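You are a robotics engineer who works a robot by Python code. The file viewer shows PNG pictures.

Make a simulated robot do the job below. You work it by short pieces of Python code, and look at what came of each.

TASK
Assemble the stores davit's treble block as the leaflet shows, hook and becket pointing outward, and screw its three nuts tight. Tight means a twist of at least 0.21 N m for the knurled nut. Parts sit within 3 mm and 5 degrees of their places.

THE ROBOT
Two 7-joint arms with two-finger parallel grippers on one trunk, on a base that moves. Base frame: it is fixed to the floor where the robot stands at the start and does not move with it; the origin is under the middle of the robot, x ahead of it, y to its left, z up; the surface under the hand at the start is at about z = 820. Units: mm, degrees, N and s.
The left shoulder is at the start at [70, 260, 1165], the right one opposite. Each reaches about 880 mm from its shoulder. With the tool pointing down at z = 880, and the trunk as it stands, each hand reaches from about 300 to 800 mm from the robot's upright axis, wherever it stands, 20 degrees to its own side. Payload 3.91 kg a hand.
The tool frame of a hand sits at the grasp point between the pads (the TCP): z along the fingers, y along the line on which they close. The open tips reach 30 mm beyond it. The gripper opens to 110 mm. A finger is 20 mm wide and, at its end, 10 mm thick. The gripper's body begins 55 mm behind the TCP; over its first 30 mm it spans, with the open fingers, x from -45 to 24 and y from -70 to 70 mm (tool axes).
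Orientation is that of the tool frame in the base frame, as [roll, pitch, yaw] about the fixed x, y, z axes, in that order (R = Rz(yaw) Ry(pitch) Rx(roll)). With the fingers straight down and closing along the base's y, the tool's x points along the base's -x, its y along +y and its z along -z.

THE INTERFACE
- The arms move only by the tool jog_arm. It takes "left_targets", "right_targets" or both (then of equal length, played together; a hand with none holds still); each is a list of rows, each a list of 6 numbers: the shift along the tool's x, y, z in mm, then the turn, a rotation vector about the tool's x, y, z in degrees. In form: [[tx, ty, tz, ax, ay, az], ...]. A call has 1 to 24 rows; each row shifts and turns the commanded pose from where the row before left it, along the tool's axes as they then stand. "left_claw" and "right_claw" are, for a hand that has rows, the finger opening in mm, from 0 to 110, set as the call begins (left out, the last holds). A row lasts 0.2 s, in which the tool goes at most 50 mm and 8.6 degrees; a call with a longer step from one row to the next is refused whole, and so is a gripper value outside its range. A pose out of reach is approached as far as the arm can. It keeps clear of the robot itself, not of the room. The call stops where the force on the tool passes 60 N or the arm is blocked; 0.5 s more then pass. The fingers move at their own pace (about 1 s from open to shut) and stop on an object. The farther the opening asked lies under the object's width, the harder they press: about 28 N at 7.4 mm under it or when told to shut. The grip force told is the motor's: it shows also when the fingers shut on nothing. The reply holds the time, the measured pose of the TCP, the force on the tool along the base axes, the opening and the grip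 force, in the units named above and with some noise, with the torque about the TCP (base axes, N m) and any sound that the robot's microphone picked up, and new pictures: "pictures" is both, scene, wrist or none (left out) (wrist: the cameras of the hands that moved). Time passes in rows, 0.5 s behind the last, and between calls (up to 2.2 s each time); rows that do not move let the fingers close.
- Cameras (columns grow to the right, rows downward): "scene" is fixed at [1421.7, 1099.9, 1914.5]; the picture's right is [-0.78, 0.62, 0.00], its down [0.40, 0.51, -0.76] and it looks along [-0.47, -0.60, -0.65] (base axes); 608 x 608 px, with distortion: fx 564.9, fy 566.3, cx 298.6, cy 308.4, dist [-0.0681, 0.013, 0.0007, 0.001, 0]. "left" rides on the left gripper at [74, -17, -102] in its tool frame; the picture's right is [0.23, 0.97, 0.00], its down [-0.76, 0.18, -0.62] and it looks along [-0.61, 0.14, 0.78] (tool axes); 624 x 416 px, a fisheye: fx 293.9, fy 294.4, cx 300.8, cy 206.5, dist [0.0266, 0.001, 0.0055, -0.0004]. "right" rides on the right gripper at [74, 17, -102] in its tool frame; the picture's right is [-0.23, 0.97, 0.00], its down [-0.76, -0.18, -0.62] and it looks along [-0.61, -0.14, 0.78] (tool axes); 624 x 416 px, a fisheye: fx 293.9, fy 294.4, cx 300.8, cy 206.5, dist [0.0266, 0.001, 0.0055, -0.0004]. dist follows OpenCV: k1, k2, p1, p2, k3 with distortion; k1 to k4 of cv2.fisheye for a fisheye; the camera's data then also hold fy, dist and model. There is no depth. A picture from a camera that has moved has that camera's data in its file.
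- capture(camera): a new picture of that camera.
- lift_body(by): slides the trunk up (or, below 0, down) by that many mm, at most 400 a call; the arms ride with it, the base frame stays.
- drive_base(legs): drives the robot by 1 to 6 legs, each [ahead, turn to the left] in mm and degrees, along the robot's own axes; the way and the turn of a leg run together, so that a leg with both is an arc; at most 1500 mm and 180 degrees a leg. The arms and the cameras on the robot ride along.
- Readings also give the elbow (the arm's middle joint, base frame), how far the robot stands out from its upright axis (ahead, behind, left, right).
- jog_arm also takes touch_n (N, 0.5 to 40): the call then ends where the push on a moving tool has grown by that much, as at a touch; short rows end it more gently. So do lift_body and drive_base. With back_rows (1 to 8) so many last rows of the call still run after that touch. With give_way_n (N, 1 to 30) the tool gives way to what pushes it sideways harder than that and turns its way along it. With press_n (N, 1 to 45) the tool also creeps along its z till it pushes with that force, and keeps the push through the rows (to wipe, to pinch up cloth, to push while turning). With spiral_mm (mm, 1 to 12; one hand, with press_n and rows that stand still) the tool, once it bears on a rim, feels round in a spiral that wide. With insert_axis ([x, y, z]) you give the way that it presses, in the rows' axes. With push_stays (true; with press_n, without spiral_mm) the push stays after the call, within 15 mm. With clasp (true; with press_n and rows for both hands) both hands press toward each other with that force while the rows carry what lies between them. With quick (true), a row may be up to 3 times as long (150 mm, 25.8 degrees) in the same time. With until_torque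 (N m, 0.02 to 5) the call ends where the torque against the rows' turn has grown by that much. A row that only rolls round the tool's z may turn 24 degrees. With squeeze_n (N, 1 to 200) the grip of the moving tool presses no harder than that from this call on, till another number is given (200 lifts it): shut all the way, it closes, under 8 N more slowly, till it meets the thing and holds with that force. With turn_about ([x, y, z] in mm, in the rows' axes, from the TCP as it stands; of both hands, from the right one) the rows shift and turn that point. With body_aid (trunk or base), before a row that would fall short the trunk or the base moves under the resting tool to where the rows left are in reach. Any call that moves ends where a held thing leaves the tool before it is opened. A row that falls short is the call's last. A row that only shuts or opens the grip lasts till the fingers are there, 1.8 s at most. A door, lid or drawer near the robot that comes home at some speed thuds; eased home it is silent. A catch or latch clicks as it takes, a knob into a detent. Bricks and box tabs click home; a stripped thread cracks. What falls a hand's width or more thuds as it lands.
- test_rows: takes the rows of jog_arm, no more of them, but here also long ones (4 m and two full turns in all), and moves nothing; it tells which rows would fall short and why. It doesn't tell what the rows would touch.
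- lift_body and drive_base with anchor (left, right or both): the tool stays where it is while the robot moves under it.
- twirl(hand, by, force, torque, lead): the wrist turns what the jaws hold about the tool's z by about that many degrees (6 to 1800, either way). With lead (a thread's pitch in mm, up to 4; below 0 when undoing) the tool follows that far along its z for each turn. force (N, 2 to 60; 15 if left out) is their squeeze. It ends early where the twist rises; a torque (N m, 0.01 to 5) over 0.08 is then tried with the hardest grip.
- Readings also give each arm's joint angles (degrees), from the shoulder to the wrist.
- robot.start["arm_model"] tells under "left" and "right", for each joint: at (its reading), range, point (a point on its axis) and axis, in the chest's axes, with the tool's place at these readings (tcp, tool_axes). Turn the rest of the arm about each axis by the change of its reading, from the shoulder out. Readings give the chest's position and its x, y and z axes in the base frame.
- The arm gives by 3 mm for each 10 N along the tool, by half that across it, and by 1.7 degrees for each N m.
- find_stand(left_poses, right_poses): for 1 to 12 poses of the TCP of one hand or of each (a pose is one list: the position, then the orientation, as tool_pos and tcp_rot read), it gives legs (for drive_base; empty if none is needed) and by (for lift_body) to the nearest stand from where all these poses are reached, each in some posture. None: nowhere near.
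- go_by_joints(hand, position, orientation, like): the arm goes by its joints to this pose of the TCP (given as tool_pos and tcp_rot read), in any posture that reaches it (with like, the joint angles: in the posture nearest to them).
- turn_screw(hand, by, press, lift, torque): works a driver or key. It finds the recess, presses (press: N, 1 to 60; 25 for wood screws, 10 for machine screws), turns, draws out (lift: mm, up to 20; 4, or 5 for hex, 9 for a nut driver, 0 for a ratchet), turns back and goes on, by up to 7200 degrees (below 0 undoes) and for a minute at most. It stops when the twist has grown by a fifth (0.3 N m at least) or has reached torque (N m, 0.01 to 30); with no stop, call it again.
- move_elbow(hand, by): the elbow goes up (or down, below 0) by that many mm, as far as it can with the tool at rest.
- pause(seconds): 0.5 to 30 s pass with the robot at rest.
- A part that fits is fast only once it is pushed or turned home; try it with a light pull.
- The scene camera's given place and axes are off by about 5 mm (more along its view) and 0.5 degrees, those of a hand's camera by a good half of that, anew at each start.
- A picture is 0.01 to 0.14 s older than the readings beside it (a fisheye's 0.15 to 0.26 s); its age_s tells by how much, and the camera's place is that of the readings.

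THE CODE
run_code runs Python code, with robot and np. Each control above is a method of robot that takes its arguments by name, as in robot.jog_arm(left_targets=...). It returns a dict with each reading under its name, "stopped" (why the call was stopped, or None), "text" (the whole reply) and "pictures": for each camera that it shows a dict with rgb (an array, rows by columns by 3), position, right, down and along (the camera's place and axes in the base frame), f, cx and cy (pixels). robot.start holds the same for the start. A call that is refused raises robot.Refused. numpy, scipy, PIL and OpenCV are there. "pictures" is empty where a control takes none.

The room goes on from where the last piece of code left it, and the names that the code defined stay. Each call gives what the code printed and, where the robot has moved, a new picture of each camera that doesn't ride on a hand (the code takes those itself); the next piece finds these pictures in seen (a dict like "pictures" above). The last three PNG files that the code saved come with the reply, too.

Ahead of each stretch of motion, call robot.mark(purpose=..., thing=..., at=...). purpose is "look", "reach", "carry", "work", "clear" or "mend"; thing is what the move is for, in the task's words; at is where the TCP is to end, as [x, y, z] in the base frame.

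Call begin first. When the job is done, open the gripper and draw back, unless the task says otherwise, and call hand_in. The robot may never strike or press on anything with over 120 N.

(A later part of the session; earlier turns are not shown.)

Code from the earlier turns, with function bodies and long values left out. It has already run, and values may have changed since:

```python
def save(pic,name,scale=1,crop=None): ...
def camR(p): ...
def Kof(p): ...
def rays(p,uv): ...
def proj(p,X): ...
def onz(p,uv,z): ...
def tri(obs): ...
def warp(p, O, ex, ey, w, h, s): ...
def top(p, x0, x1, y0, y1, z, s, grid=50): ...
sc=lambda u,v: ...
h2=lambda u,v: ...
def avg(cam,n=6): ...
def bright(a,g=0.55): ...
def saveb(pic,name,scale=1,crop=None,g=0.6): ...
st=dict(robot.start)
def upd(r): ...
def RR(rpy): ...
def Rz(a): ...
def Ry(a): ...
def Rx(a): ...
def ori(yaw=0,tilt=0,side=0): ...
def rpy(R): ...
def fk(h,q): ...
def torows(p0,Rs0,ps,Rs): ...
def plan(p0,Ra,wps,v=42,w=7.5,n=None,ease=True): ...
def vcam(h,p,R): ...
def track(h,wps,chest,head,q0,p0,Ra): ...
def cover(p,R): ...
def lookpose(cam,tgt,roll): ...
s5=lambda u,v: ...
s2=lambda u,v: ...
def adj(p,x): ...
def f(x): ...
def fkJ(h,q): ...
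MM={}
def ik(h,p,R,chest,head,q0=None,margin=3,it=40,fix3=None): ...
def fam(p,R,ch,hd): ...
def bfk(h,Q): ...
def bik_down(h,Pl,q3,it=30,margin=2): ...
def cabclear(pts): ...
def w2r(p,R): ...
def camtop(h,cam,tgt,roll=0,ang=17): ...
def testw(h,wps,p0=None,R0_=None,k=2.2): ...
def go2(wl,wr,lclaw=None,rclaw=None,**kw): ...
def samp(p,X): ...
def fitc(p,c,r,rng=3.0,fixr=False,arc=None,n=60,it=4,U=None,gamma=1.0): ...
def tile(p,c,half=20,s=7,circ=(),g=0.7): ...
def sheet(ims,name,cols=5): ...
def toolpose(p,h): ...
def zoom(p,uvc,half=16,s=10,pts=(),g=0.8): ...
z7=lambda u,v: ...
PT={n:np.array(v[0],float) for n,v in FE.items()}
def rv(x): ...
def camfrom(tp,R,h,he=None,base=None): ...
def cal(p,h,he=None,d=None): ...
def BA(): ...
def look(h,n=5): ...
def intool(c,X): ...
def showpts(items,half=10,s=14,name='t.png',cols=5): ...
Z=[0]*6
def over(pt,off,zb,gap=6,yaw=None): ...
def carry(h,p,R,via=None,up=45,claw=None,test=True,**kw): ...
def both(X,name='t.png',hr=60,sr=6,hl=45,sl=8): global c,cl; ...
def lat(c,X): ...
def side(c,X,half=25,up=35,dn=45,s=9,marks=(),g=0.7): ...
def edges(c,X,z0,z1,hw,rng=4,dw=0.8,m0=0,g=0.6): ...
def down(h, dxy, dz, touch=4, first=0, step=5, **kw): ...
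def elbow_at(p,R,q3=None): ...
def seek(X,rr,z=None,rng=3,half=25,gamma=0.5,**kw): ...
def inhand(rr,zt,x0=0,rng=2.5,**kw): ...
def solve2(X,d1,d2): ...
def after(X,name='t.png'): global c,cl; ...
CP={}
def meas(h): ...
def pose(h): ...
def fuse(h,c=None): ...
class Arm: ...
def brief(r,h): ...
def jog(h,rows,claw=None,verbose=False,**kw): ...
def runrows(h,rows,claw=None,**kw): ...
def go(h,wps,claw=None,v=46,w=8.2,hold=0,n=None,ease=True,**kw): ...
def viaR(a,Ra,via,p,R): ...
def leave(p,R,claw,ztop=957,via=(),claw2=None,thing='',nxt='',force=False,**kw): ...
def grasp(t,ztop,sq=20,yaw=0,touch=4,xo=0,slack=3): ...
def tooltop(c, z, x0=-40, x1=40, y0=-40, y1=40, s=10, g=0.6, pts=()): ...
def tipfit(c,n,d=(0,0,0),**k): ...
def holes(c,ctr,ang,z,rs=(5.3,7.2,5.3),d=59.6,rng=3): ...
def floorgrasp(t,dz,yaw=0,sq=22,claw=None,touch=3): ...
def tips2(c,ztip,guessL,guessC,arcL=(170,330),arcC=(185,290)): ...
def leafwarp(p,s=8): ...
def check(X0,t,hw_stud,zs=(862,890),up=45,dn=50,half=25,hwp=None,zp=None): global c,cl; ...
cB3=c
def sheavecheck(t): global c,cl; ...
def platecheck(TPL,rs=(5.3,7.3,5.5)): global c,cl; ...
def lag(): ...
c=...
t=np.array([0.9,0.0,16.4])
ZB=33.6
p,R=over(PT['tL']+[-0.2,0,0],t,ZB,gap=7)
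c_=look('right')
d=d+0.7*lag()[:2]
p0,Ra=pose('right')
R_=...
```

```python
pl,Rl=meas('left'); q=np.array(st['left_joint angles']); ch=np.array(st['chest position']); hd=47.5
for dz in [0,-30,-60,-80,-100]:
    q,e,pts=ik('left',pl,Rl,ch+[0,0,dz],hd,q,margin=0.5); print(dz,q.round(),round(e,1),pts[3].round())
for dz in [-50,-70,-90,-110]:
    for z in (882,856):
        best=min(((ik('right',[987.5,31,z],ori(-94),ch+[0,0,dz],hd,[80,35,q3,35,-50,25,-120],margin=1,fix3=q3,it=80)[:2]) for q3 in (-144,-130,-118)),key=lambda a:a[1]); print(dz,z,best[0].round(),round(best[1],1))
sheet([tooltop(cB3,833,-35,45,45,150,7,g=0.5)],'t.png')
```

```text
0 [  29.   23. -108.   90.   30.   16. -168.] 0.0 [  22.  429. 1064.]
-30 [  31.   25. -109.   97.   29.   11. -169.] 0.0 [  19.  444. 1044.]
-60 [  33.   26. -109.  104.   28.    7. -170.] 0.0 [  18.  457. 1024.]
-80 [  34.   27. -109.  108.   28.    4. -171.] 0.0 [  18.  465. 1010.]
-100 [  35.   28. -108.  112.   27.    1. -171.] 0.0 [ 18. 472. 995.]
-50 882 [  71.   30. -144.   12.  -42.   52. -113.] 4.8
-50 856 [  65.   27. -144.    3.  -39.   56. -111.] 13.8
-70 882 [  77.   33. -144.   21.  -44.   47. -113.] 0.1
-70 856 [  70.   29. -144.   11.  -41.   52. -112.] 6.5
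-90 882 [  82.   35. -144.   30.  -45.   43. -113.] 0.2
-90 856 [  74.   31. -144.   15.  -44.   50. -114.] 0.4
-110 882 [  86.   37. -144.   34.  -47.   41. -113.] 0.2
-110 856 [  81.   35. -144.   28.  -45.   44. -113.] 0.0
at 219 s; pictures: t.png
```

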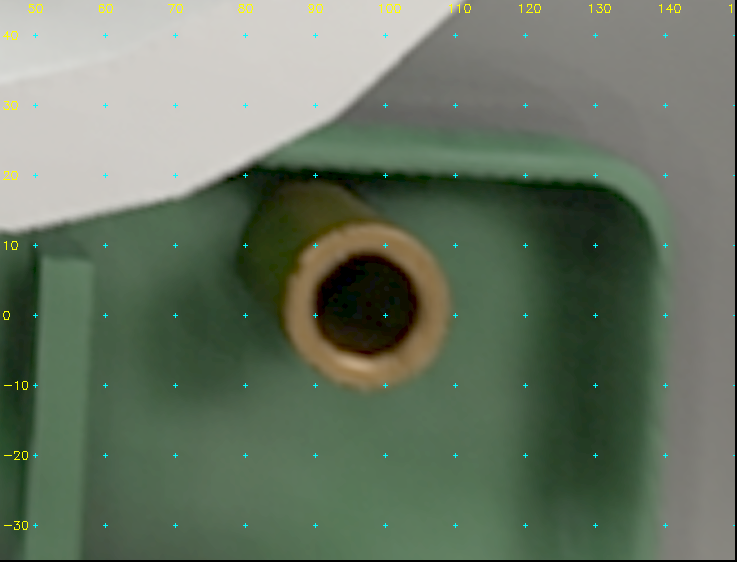

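```python
r=leave([925,15,990],ori(-94),34,via=[[590,50,962]],claw2=36,thing='spacer on the left stud',nxt='third bush')
if r and not r['stopped']:
    z0=st['chest position'][2]
    r=upd(robot.lift_body(by=1288-z0,anchor='left')); brief(r,'left'); brief(r,'right'); print(r['chest position'],r['right_elbow'],r['stopped'])
    CP.pop('left',None); CP['right'][0]=meas('right')[0]
    print(testw('right',[([987.5,30,884],ori(-94)),([987.5,30,856],ori(-94))]))
```

```text
every row is in reach (array([  86.,   52., -117.,   61.,  -62.,   12., -116.]), np.float64(0.0), array([ 762., -128., 1355.]), 395)
right t 224.4 pos [922.9, 18.1, 989.9] rot [-180.0, 0.0, 86.1] F [0.2, 0.0, 0.7] M [0.03, 0.0, 0.01] w 35.6 g 0.0 q7 -114.7 dev [-1.9  3.6 -0.5] [-0.03  0.01  0.11] STOP: None
elbow [764.7, -123.1, 1357.5] chest [144.7, 0.4, 1387.8]
left t 226.6 pos [390.9, 172.2, 910.3] rot [-90.8, -69.8, -118.9] F [0.6, -0.8, 0.1] M [0.02, -0.01, 0.0] w 110.0 g 0.1 q7 -171.2 dev [-1.9  3.6 -0.5] [-0.03  0.01  0.11] STOP: None
right t 226.6 pos [924.3, 19.0, 889.2] rot [-180.0, 0.1, 86.1] F [0.3, -0.4, -0.2] M [0.0, -0.03, -0.03] w 35.6 g 0.0 q7 -114.2 dev [-1.9  3.6 -0.5] [-0.03  0.01  0.11] STOP: None
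[145.4, -0.6, 1287.8] [764.1, -126.9, 1259.9] None
every row is in reach
at 227 s; pictures: scene
```

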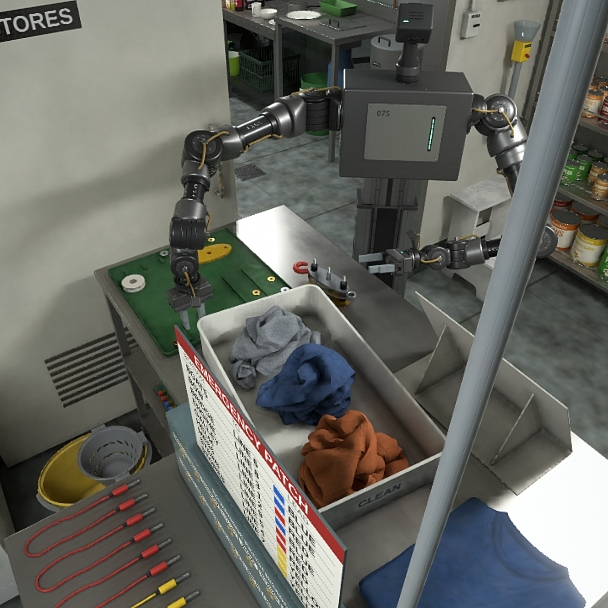

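```python
r=go('right',[([987.5,30,882],ori(-94))],v=25,hold=1)
c=look('right'); print(c['tp'],lag(),r['right_joint angles'])
cc,r_=seek([987.6,31.4,841.3],7.1)
sheet([tooltop(c,833,-30,35,-45,50,7,g=0.5,pts=[intool(c,cc)])],'t.png')
```

```text
right t 227.9 pos [986.8, 30.4, 881.1] rot [179.8, -0.1, 85.9] F [-0.7, -0.5, 0.3] M [0.0, 0.02, 0.03] w 35.6 g 0.0 q7 -123.7 dev [-0.4  0.1 -0.3] [ 0.16 -0.19 -0.1 ] STOP: None
[987.36  29.82 882.24] [-0.25  0.07 -0.2 ] [80.1, 34.6, -134.9, 22.7, -55.6, 40.5, -123.7]
found [989.74  31.21 841.3 ] r 7.15 e 0.14 tool [ 1.38  2.16 40.95]
at 228 s; pictures: scene, t.png
```

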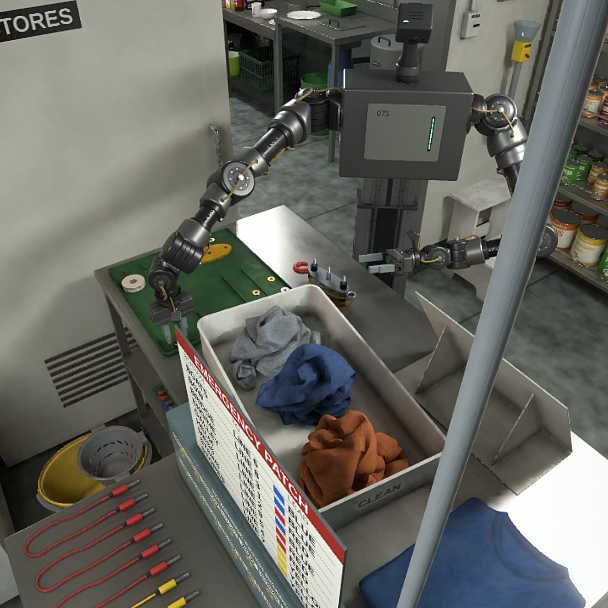

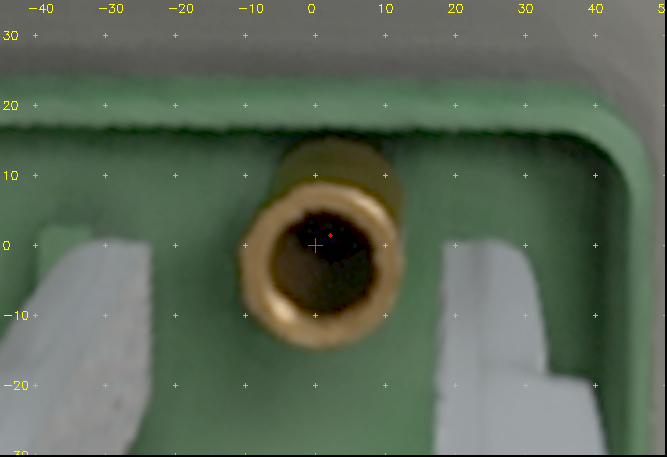

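```python
tt=intool(c,cc); print(robot.test_rows(right_targets=[[tt[0]-0.5,tt[1]+.3,8,0,0,0],[0,0,tt[2]-16.5-8,0,0,0]])['text'])
r=grasp(tt,16.5,sq=200,xo=0.5)
if r and 19<r['right_gripper_width']<22.5:
    c=look('right'); zt=(c['tp'][2]+meas('right')[0][2]+pose('right')[0][2])/3-841.3
    cc,r_,t=inhand(7.1,zt)
    robot.mark(purpose='carry',thing='bush onto the middle stud',at=[512,110,908])
    r=jog('right',[[0,0,-2],[0,0,-5],[0,-1,-10],[-3,-12,-10],[-6,-25,-5],[-5,-20,-2],Z])
    c=look('right'); cc,r_,t2=inhand(7.1,zt,t[0]); sheet([tooltop(c,c['tp'][2]-zt,-25,25,-30,30,7,pts=[t])],'t0.png')
```

```text
every row is in reach
right t 229.3 pos [989.8, 30.7, 857.4] rot [179.9, 0.0, 86.0] F [1.1, 0.1, -0.2] M [-0.01, 0.0, 0.02] w 35.6 g 0.1 q7 -116.2 dev [-0.7  0.9 -0. ] [ 0.03 -0.1  -0.04] STOP: None
right t 230.1 pos [990.0, 30.8, 857.3] rot [179.9, 0.0, 86.0] F [0.1, -0.2, 0.9] M [-0.03, 0.01, -0.03] w 20.2 g 27.7 q7 -116.0 dev [-0.2  0.6 -0.1] [ 0.03 -0.09 -0.02] STOP: None
in hand [ 0.12  0.45 16.02] r 7.38 e 0.14
right t 232.0 pos [931.8, 19.4, 892.4] rot [179.9, 0.0, 86.0] F [-1.0, 0.4, -0.9] M [0.01, 0.01, 0.0] w 20.2 g 28.3 q7 -120.4 dev [ 0.6 -1.9  0.7] [ 0.05 -0.04 -0.01] STOP: None
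in hand [ 0.46  0.31 16.02] r 7.36 e 0.19
at 232 s; pictures: scene, t0.png
```

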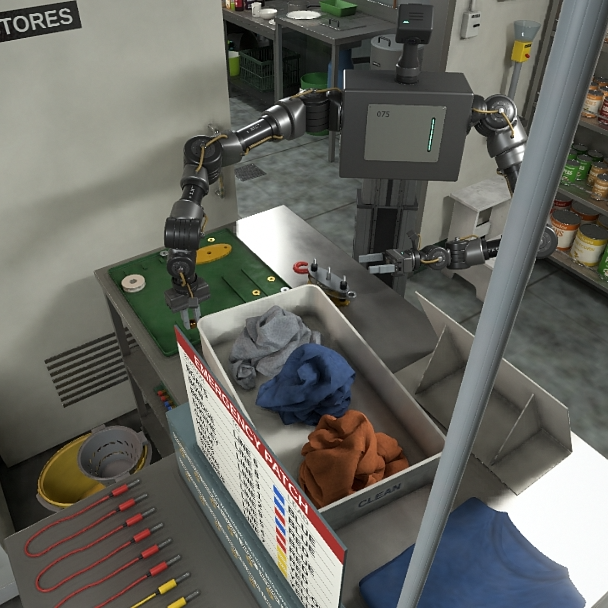

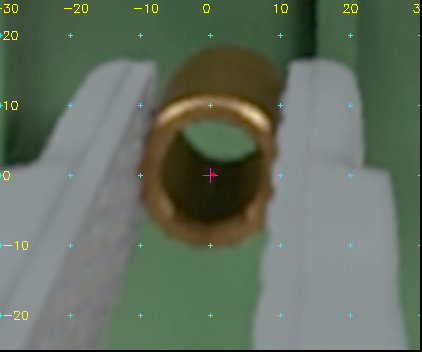

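```python
t=np.array([0.4,0.05,16.0]); ZB=33.2
z0=st['chest position'][2]
r=upd(robot.lift_body(by=1390-z0,anchor='left')); brief(r,'left'); brief(r,'right'); print(r['chest position'],r['stopped'])
CP.pop('left',None); CP['right'][0]=meas('right')[0]
def carry2(p,R,via,hold=1,**kw):
    p0,Ra=pose('right'); wps=viaR(p0,Ra,via,p,R); tx=testw('right',wps)
    if 'every row' not in tx: print(tx); return None
    r=go('right',wps,hold=hold,**kw); print('elbow',r['right_elbow']); return r
p,R=over(PT['tC']+[-0.2,0,0],t,ZB,gap=7)
if r['right_gripper_width']>19 and not r['stopped']:
    r=carry2(p,R,[[600,35,968]],hold=2); print(p)
    check(PT['tC'],t,6.8,zs=(880,892),half=30); print('lag',lag())
```

```text
left t 234.1 pos [391.3, 172.7, 910.3] rot [-90.6, -69.7, -118.9] F [1.4, -0.2, -0.7] M [0.01, 0.01, 0.05] w 110.0 g 0.1 q7 -167.8 dev [ 0.6 -1.9  0.7] [ 0.05 -0.04 -0.01] STOP: None
right t 234.1 pos [931.2, 20.0, 996.3] rot [179.9, 0.0, 86.0] F [0.5, 0.5, 0.5] M [0.02, 0.01, 0.01] w 20.1 g 28.4 q7 -121.1 dev [ 0.6 -1.9  0.7] [ 0.05 -0.04 -0.01] STOP: None
[145.9, 0.5, 1387.2] None
right t 237.4 pos [511.1, 109.2, 956.5] rot [179.8, -0.1, 95.2] F [-0.1, -0.1, -0.6] M [0.0, 0.02, 0.01] w 20.1 g 28.0 q7 -38.7 dev [-0.6  0.4  0.7] [ 0.25 -0.15 -0.16] STOP: None
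elbow [721.3, 25.3, 1296.6]
[512.38 109.21 955.93]
right: stud [0.3, 6.4] part 0.25 | left: [[1.05, 7.1], [1.45, 4.35]] | part at [512.48 110.49 940.77]
lag [-0.37  0.23  0.43]
at 237 s; pictures: scene, t.png
```

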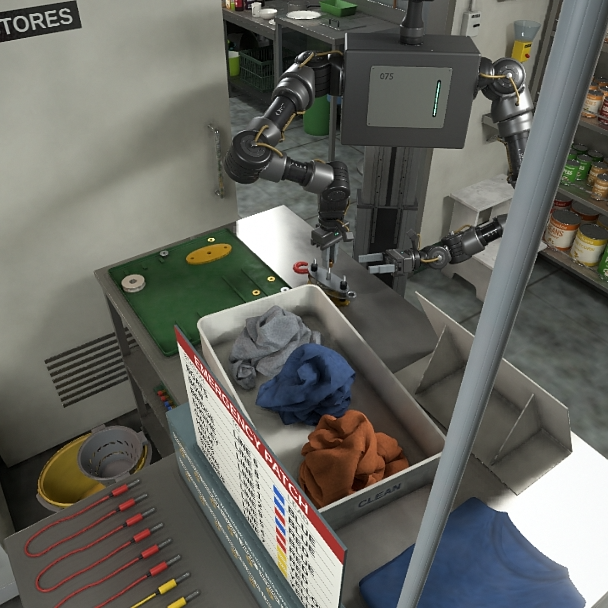

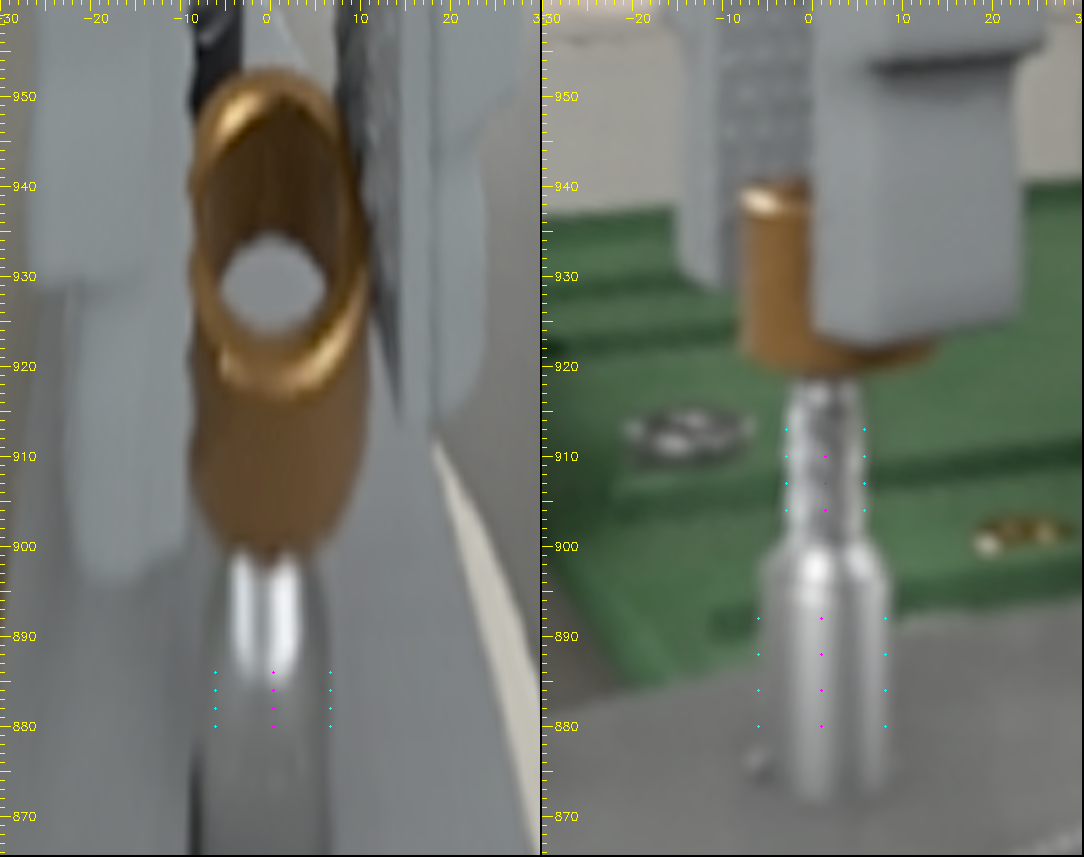

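```python
d=solve2(PT['tC'],-0.6,-1.7)+0.7*lag()[:2]; print(d,pose('right')[0])
r=down('right',d,52,touch=6,first=2)
print(r['text'][:600])
after(PT['tC']-[0,0,25])
```

```text
[0.58 1.64] [512.13 109.36 956.21]
right t 240.3 pos [511.7, 110.5, 910.0] rot [179.8, -0.1, 95.2] F [0.4, -0.7, 1.2] M [-0.02, -0.05, 0.03] w 20.1 g 28.1 q7 -47.7 dev [-1.1  0.1  5.5] [ 0.14 -0.11 -0.06] STOP: stopped in row 11 (right hand): the force on the tool changed by as much as was asked; the
time_s: 240.3
left_tool_pos: [391.0, 172.8, 910.6]
left_tcp_rot: [-90.6, -69.8, -119.0]
left_wrist_force: [-0.2, -0.3, 0.3]
left_moment: [-0.01, -0.02, -0.01]
left_gripper_width: 110.0
left_finger_force: 0.0
left_joint angles: [28.2, 22.9, -108.4, 89.4, 30.2, 16.7, -167.7]
left_elbow: [23.3, 427.3, 1067.9]
right_tool_pos: [511.7, 110.5, 910.0]
right_tcp_rot: [179.8, -0.1, 95.2]
right_wrist_force: [0.4, -0.7, 1.2]
right_moment: [-0.02, -0.05, 0.03]
right_gripper_width: 20.1
right_finger_force: 28.1
right_joint angles: [70.6, 27.2, -116.8, 120.1, -66.3, -32.7, -47.7]
right_elbow: [714.3, 13.1, 1
at 240 s; pictures: scene, t.png
```

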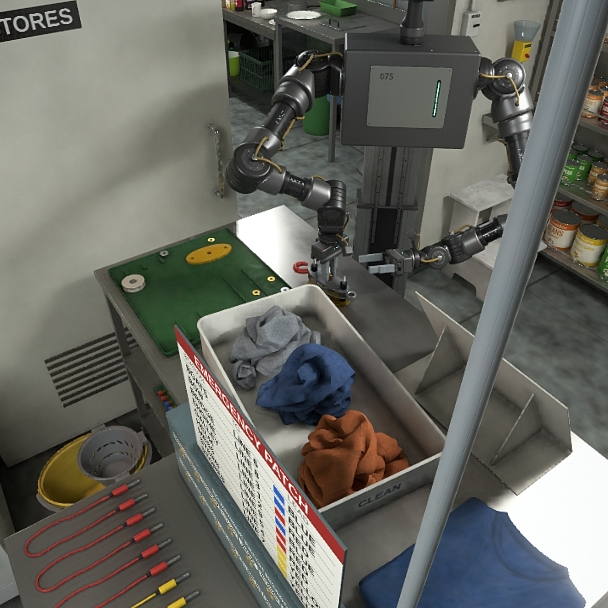

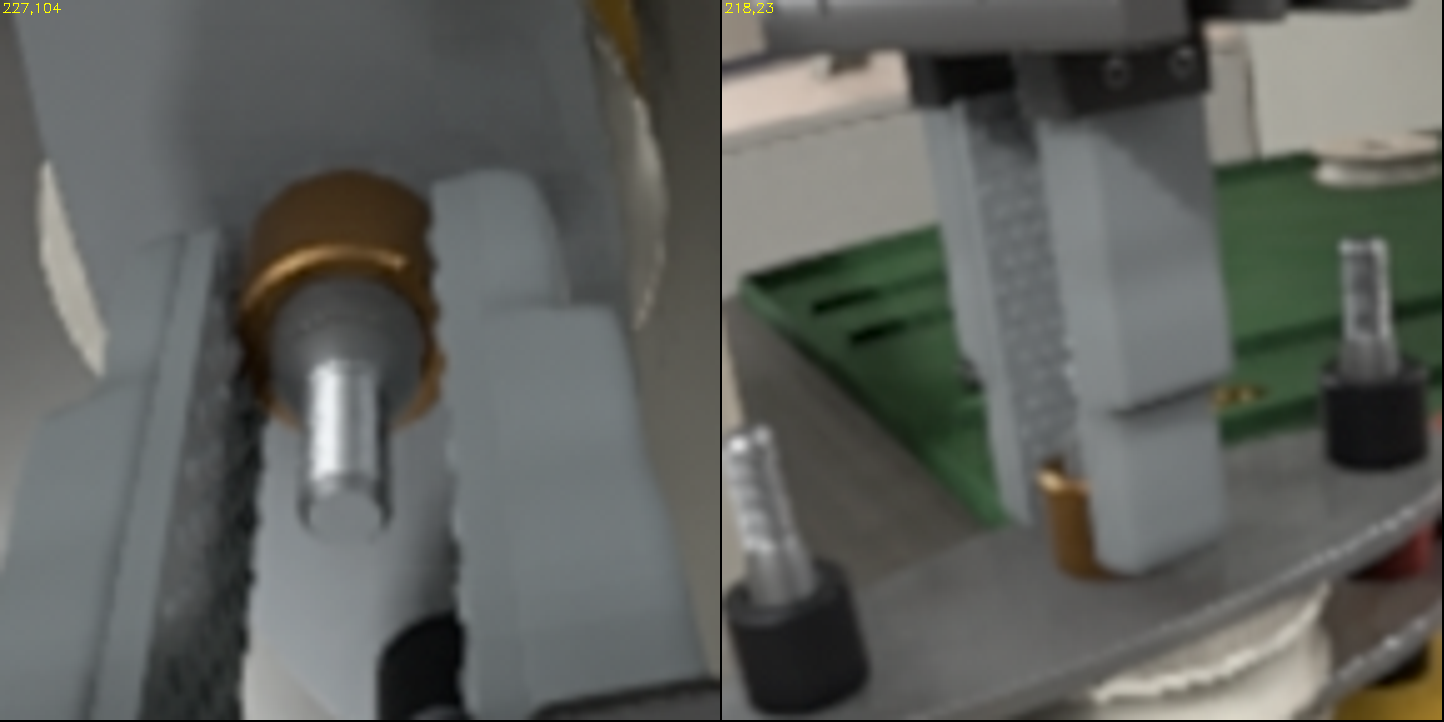

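```python
p=np.array([959.5,-292.5,880.]); R=ori(-100)
r=leave(p,R,32,via=[(590,20,957),(880,-225,925)],claw2=84,thing='bush',nxt='third sheave')
if r:
    c=look('right'); cl=look('left')
    cc,r_=seek(np.array([959.5,-292.5,840.3]),35,rng=4); t=intool(c,cc)
    sheet([tile(c,cc,55,6,[(cc,r_)]),zoom(cl,proj(cl,PT['tC'])[0]+[0,30],82,4)],'t.png')
```

```text
every row is in reach (array([  52.,   59., -117.,   21.,  -37.,   41., -135.]), np.float64(3.8), array([ 717., -194., 1220.]), 325)
right t 245.3 pos [960.5, -290.0, 880.1] rot [-179.7, 0.2, 80.4] F [0.1, -0.3, -0.3] M [-0.01, 0.01, -0.02] w 83.7 g 0.2 q7 -122.3 dev [ 0.9  1.8 -0.4] [-0.12  0.31  0.36] STOP: None
elbow [722.6, -212.2, 1244.5] chest [145.3, 0.4, 1390.7]
found [ 960.06 -294.57  840.3 ] r 34.88 e 0.15 tool [-3.11  0.42 38.78]
at 245 s; pictures: scene, t.png
```

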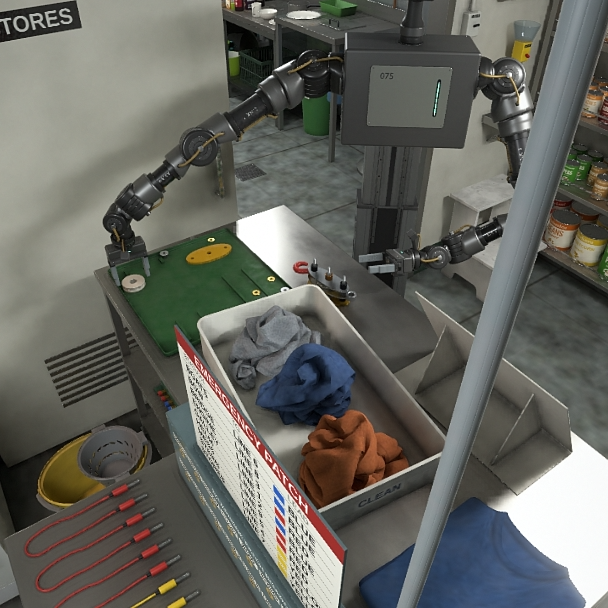

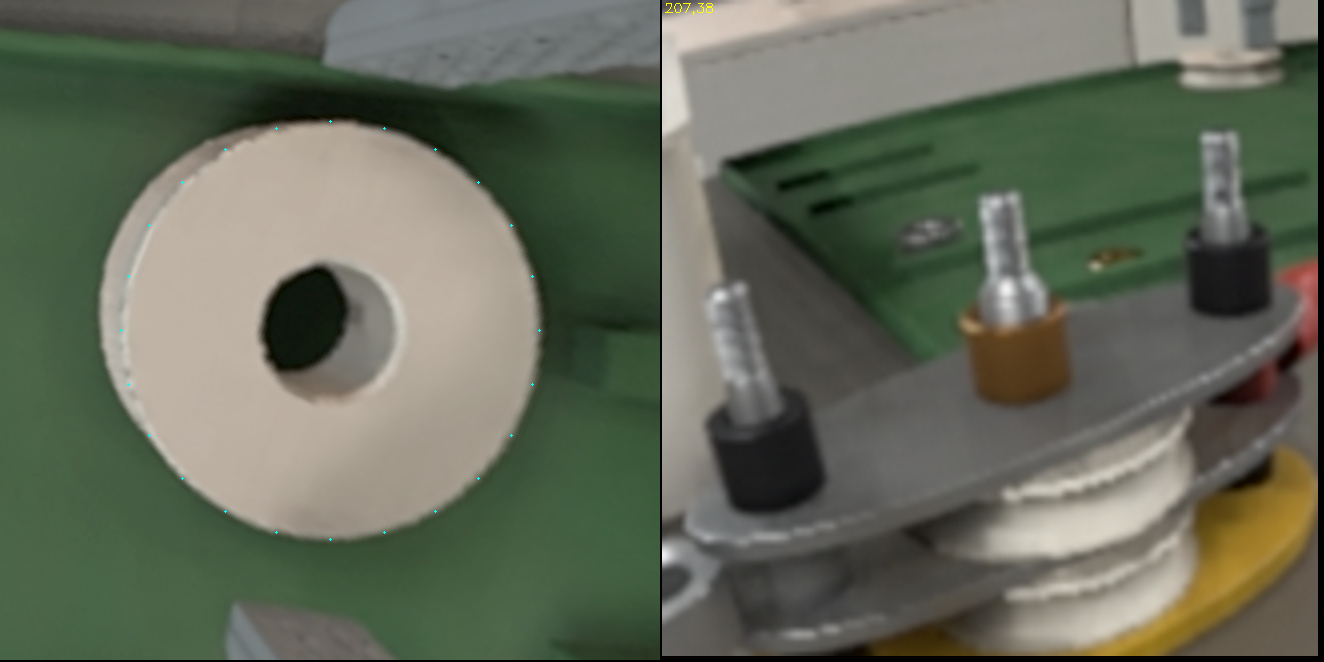

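```python
save(c,'a.png',2)
sheet([tile(c,np.array([cc[0],cc[1],834.]),75,5),tile(c,np.array([cc[0],cc[1],824.2]),75,5,[((cc[0],cc[1],824.2),35)])],'t.png')
```

```text
at 245 s; pictures: a.png, t.png
```

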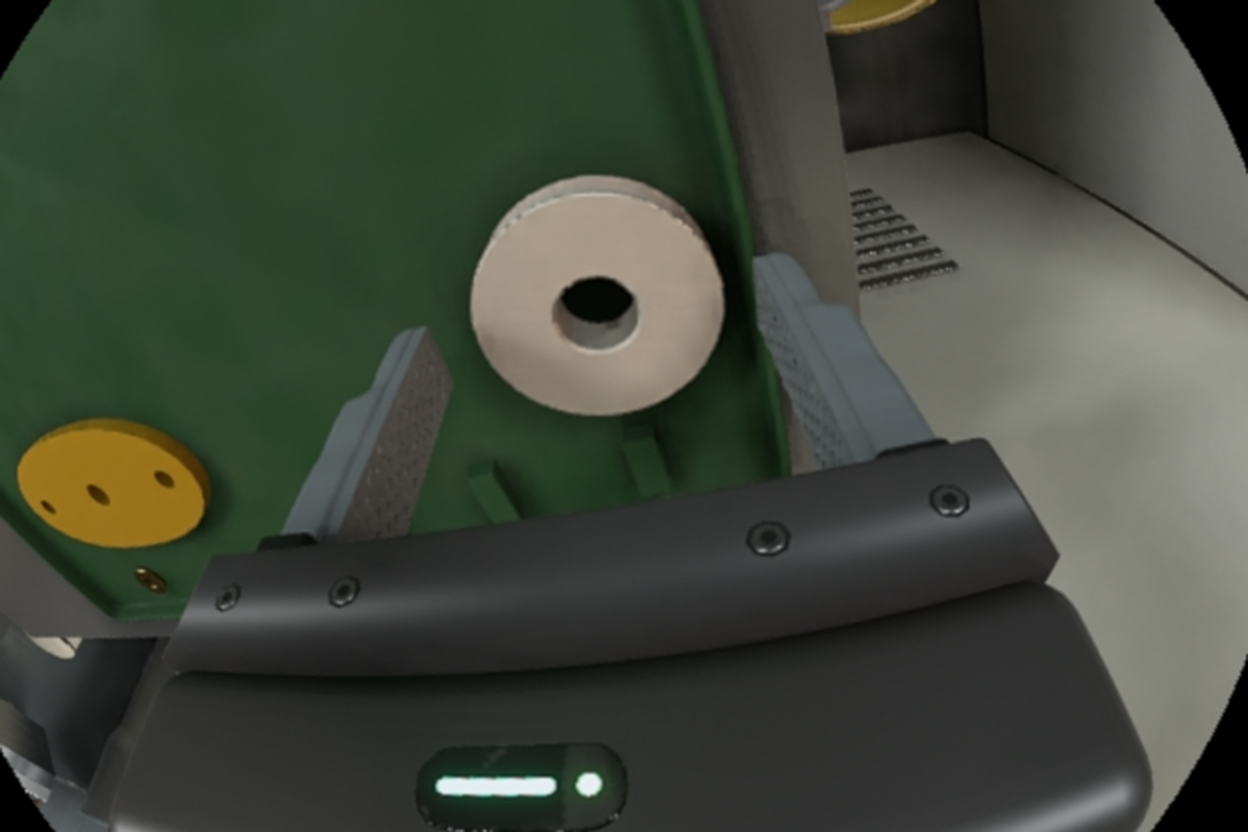

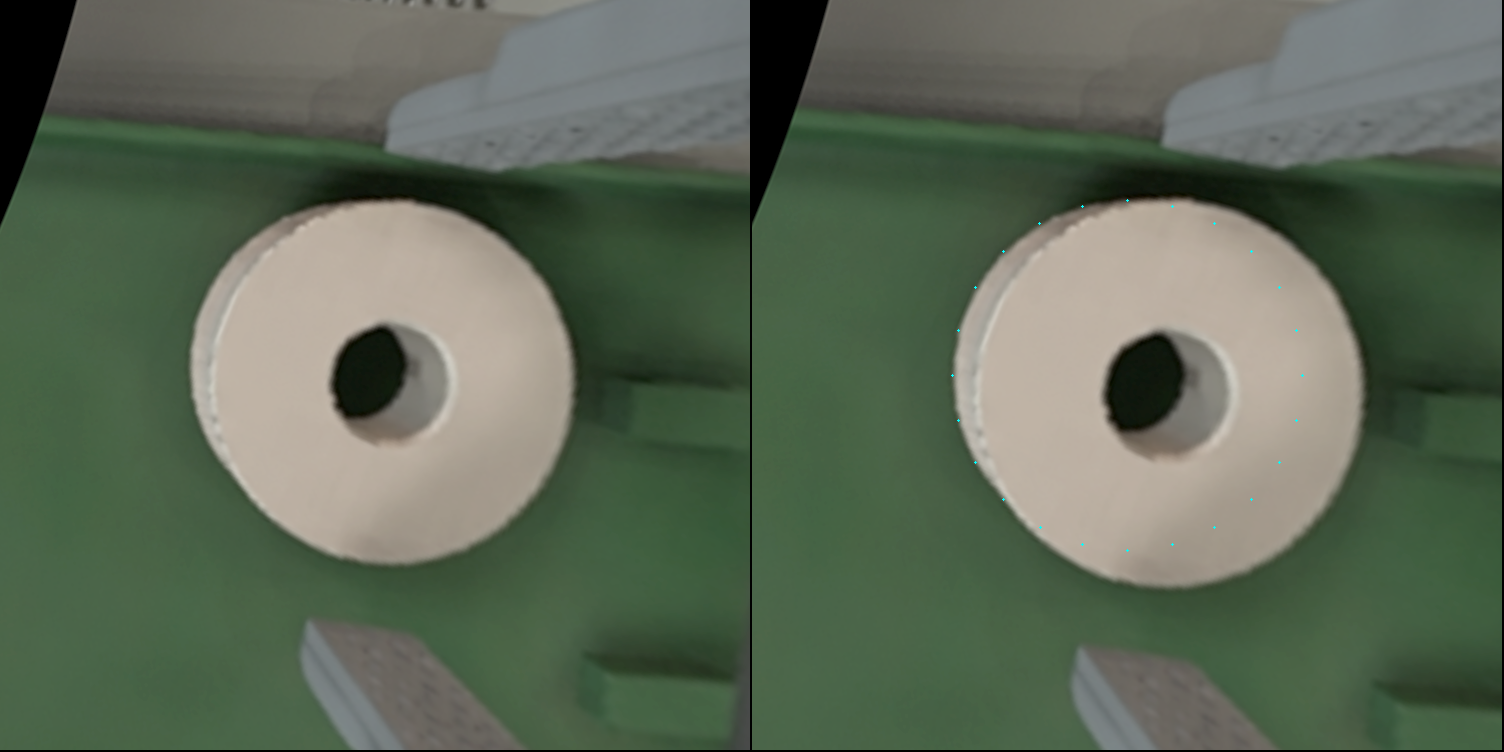

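```python
p=np.array([cc[0],cc[1],875.]); R=ori(-147)
tx=testw('right',[(p,R),(p-[0,0,21],R)]); print(tx)
if 'every row' in tx:
    r=go('right',[(p,R)],claw=80,hold=1)
    c=look('right'); cc,r_=seek(cc,35,rng=4); t=intool(c,cc)
    sheet([tooltop(c,834,-50,50,-65,65,7)],'t.png'); print(lag())
```

```text
right hand would fall short: row 8 (row 8: the arm is stretched; short by 7.0 mm and 0.0 degrees; the last pose is in reach with the trunk moved by -150.0 mm; with body_aid the robot looks for a place from which the rows are in reach)
at 245 s; pictures: scene
```

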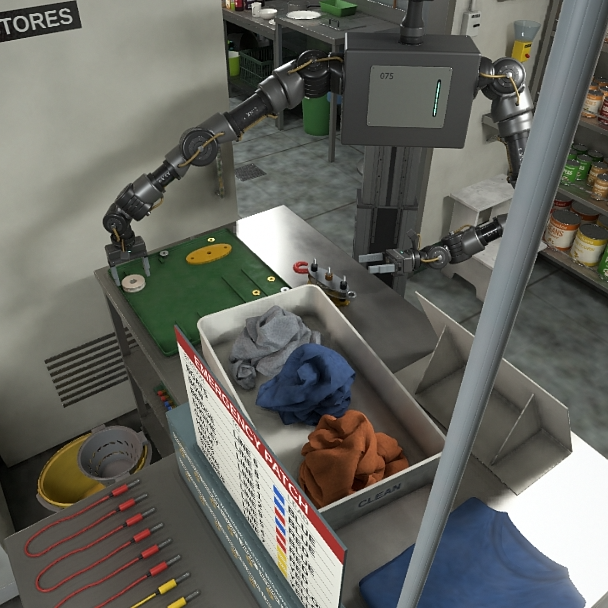

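```python
p=np.array([cc[0],cc[1],880.]); R=ori(-147)
tx=testw('right',[(p,R)]); print(tx, MM['right']['rg'])
if 'every row' in tx:
    r=go('right',[(p,R)],claw=80,hold=1); print(r['chest position'],r['right_joint angles'])
    c=look('right'); cc,r_=seek(cc,35,rng=4); t=intool(c,cc)
    sheet([tooltop(c,834,-50,50,-65,65,7)],'t.png'); print(lag())
```

```text
every row is in reach [[ -66.  170.]
 [ -23.  147.]
 [-147.  147.]
 [   2.  144.]
 [ -84.   84.]
 [-115.  115.]
 [-172.  172.]]
right t 247.2 pos [962.0, -293.0, 877.2] rot [-180.0, 0.1, 33.1] F [0.2, -0.1, 0.4] M [0.02, 0.01, 0.0] w 79.5 g 0.1 q7 -77.4 dev [ 1.3  0.8 -2.1] [-0.04  0.11  0.06] STOP: None
[146.5, -0.7, 1390.7] [49.9, 56.3, -126.3, 14.9, -27.8, 49.8, -77.4]
found [ 960.12 -294.14  840.3 ] r 34.92 e 0.09 tool [-0.19 -0.72 38.38]
[ 0.79  0.46 -1.24]
at 247 s; pictures: scene, t.png
```

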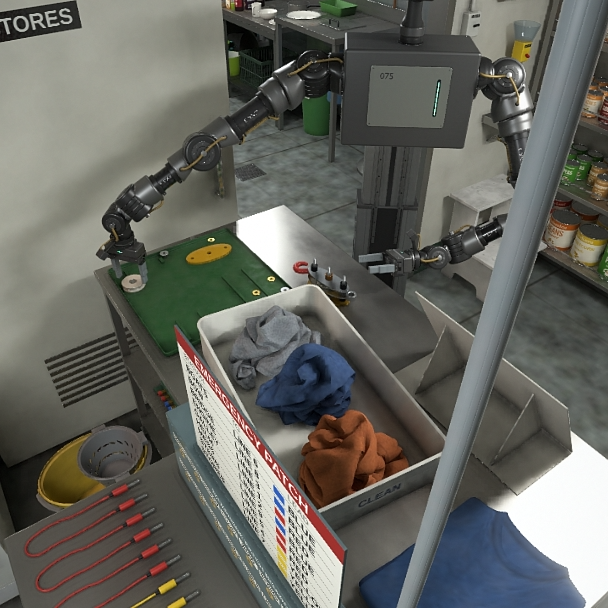

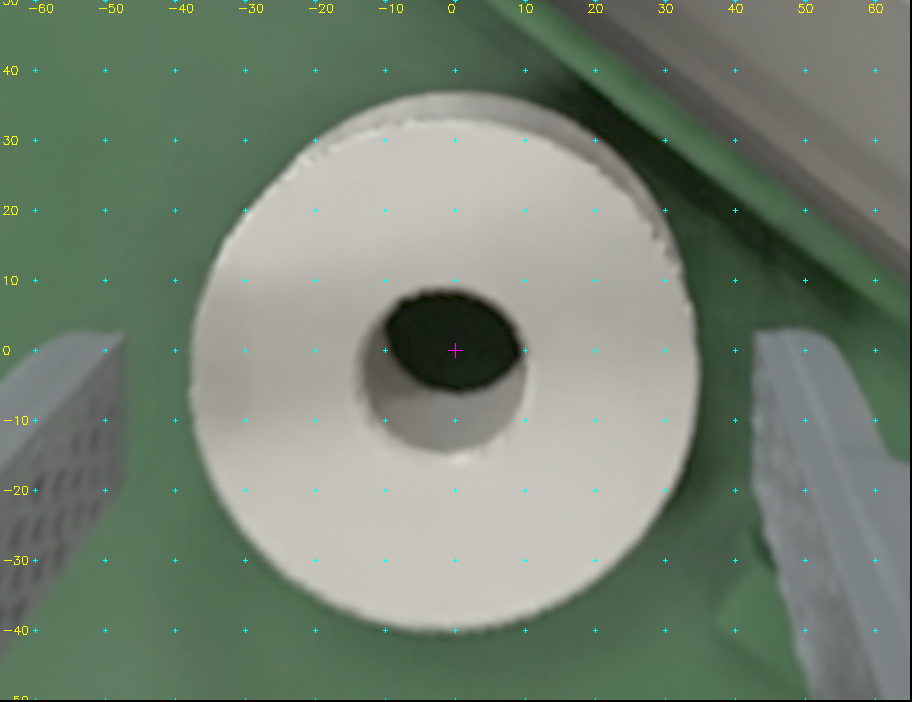

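```python
r=robot.lift_body(by=-23.3,anchor='left',touch_n=5); upd(r); brief(r,'right'); brief(r,'left'); print(r['chest position'],r['stopped'])
CP.pop('left',None); c=look('right'); CP['right'][0]=(meas('right')[0]+c['tp'])/2
cc,r_=seek(cc,35,rng=4); t=intool(c,cc)
sheet([tooltop(c,840.3,-50,50,-65,65,7)],'t.png')
```

```text
right t 249.4 pos [961.7, -294.3, 854.8] rot [-180.0, 0.1, 33.2] F [0.4, 0.0, -0.7] M [0.0, 0.01, -0.02] w 79.5 g 0.1 q7 -78.0 dev [ 1.3  0.8 -2.1] [-0.04  0.11  0.06] STOP: None
left t 249.4 pos [391.1, 171.9, 910.3] rot [-90.7, -69.9, -118.9] F [-0.2, 0.2, 0.0] M [-0.01, -0.01, 0.01] w 110.0 g 0.1 q7 -168.6 dev [ 1.3  0.8 -2.1] [-0.04  0.11  0.06] STOP: None
[145.6, -0.5, 1365.9] None
found [ 960.22 -293.15  840.3 ] r 34.99 e 0.09 tool [-1.12 -0.75 15.44]
at 249 s; pictures: scene, t.png
```

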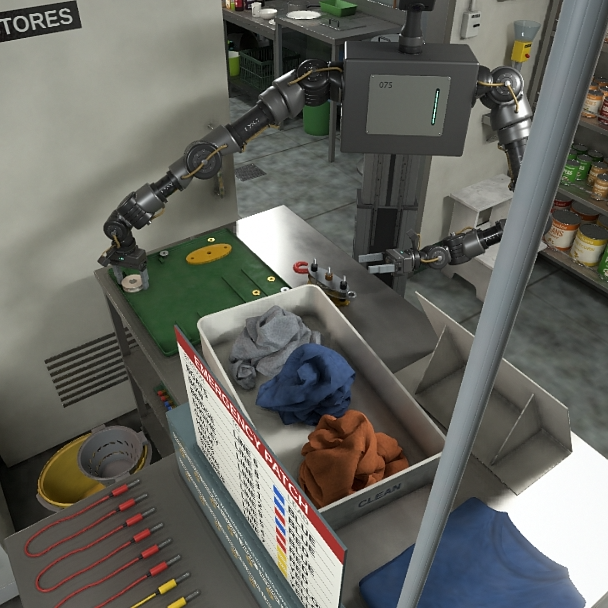

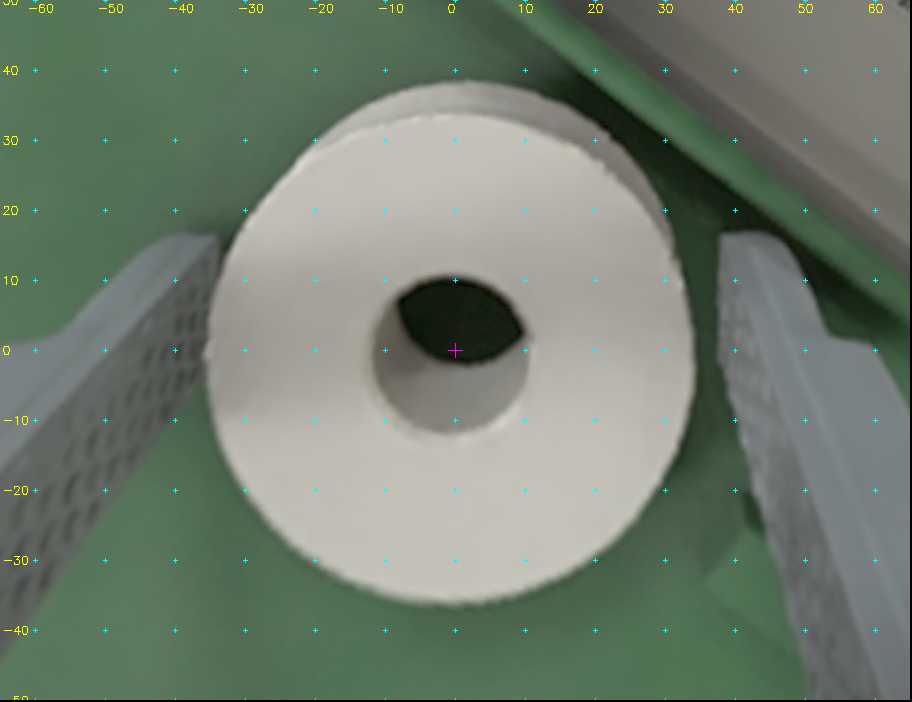

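```python
r=jog('right',[Z],claw=0,squeeze_n=200)
c=look('right'); cc,r_,t=inhand(35,15.3,-1)
pS,RS=over(PT['tC'],t,t[2]+16.3,gap=6)
robot.mark(purpose='carry',thing='third sheave',at=[float(PT['tC'][0]),float(PT['tC'][1]),906.5])
r=robot.lift_body(by=24,anchor='left'); upd(r); brief(r,'right'); brief(r,'left'); print(r['chest position'],r['stopped'])
CP.pop('left',None); c=look('right'); CP['right'][0]=(meas('right')[0]+c['tp'])/2
cc,r_,t=inhand(35,t[2],t[0])
sheet([tooltop(c,cc[2],-50,50,-65,65,7)],'t.png')
```

```text
right t 250.5 pos [961.4, -294.1, 854.5] rot [-179.7, 0.1, 33.1] F [0.3, -0.6, 0.7] M [0.03, 0.04, -0.01] w 68.6 g 27.9 q7 -77.4 dev [-0.3  0.2 -0.3] [0.1  0.18 0.08] STOP: None
in hand [-1.51 -0.12 15.3 ] r 35.07 e 0.12
right t 251.7 pos [960.3, -294.6, 878.8] rot [-179.8, 0.2, 33.1] F [-0.4, 0.8, -0.7] M [0.0, 0.03, 0.01] w 68.6 g 27.6 q7 -78.1 dev [-0.3  0.2 -0.3] [0.1  0.18 0.08] STOP: None
left t 251.7 pos [390.9, 171.7, 910.2] rot [-90.6, -69.8, -119.0] F [-0.2, -0.3, 0.5] M [0.0, 0.03, -0.01] w 110.0 g 0.1 q7 -167.6 dev [-0.3  0.2 -0.3] [0.1  0.18 0.08] STOP: None
[147.1, -0.2, 1391.2] None
in hand [-1.46 -0.13 15.3 ] r 35.06 e 0.12
at 252 s; pictures: scene, t.png
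```

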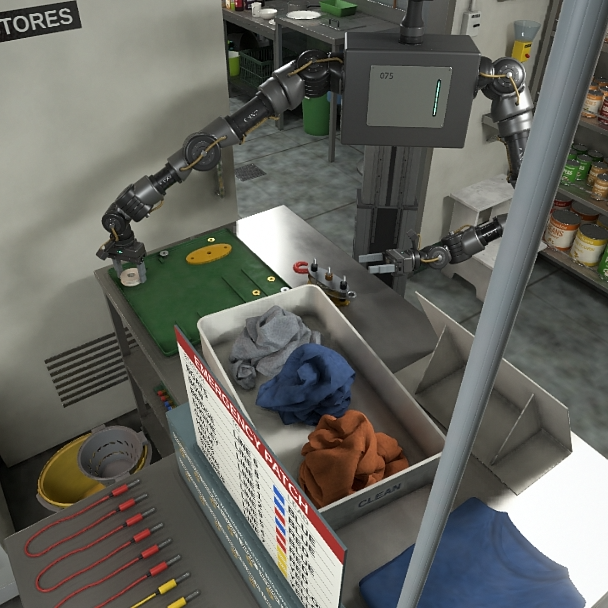

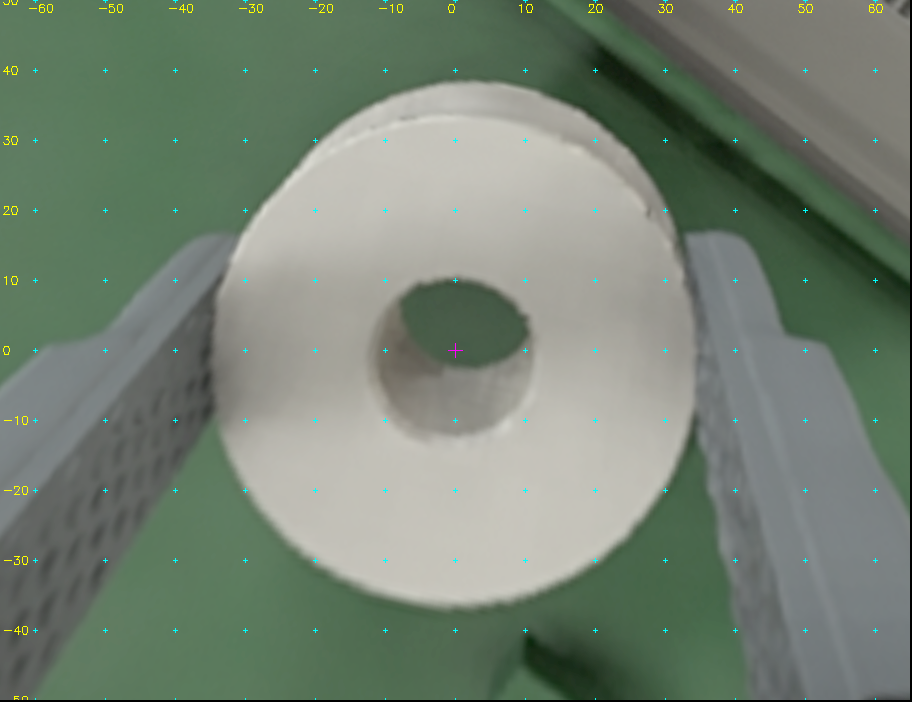

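```python
ZB=31.4
pS,RS=over(PT['tC'],t,ZB,gap=6); print(pS)
r=carry2(pS,RS,[(880,-235,920),(600,10,962),(530,90,961)],hold=2)
if r:
    d=sheavecheck(t); print(lag())
```

```text
[512.59 111.08 953.13]
right t 255.3 pos [512.2, 107.4, 954.8] rot [-179.8, -0.1, 95.3] F [-0.5, 0.8, -0.1] M [0.0, -0.02, -0.01] w 68.2 g 27.6 q7 -40.2 dev [-0.1 -3.   1.3] [ 0.03  0.2  -0.01] STOP: None
elbow [722.5, 25.4, 1293.3]
in hand [-1.12 -0.12 15.3 ] r 34.86 e 0.13
stud-sheave (right cam) [-1.19  0.82]
[(np.float64(-4.0), np.float64(6.2), 880, 893), (np.float64(0.15), np.float64(3.3), 904, 909), (np.float64(2.6), np.float64(35.45), 939, 941.5)]
[-0.05 -1.81  0.78]
at 255 s; pictures: scene, t.png
```

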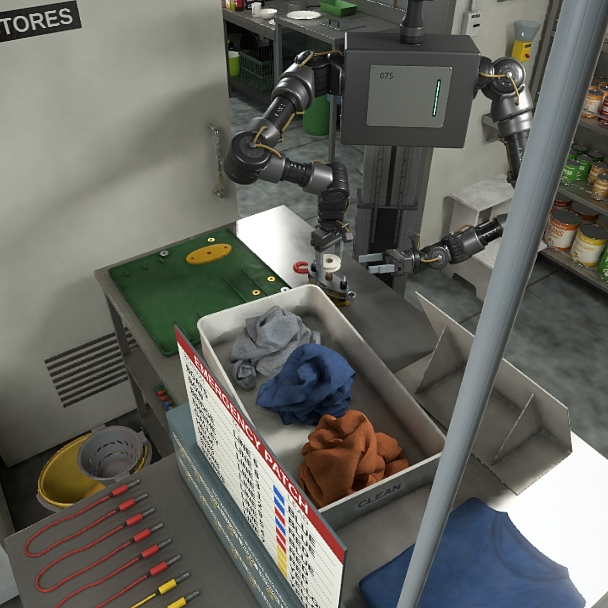

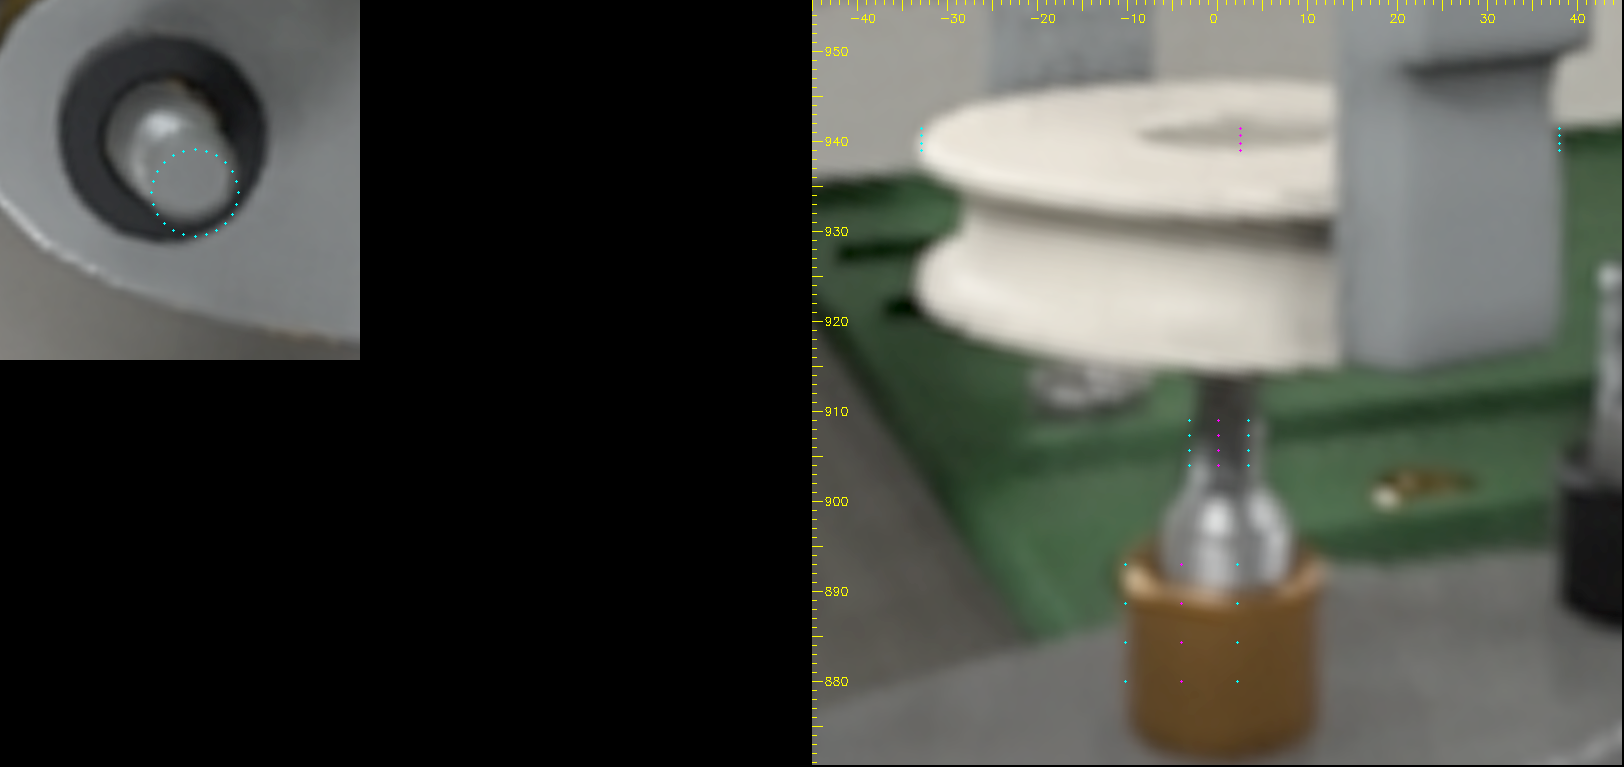

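```python
d=np.array([-0.4,1.6])+0.7*lag()[:2]; print(d, lat(cl,PT['tC']))
r=down('right',d,pose('right')[0][2]-926,touch=5,first=2)
c=look('right'); cl=look('left')
cc,r_,t=inhand(35,t[2],t[0])
a,ra,e=fitc(c,PT['tC'],3.7,rng=1.8,fixr=True); print('tip',a,e,'tip-sheave',(a-cc)[:2],lag())
sheet([tile(c,PT['tC'],20,14,[(a,3.7),(cc,11.3)]),side(cl,PT['tC'],45,up=10,dn=50)],'t.png')
```

```text
[-0.43  0.33] (array([-0.43, -0.9 ,  0.  ]), np.float64(234.56162585070737))
right t 257.1 pos [511.8, 109.8, 925.3] rot [-179.7, 0.0, 95.4] F [-0.9, -0.9, -0.5] M [0.01, 0.01, 0.01] w 68.2 g 27.9 q7 -45.5 dev [ 0.1 -0.  -0.8] [-0.03  0.24  0.01] STOP: None
in hand [-1.12 -0.22 15.3 ] r 34.83 e 0.18
tip [512.23 110.93 915.73] 0.20722704582154666 tip-sheave [-0.22  1.53] [ 0.06 -0.02 -0.46]
at 257 s; pictures: scene, t.png
```

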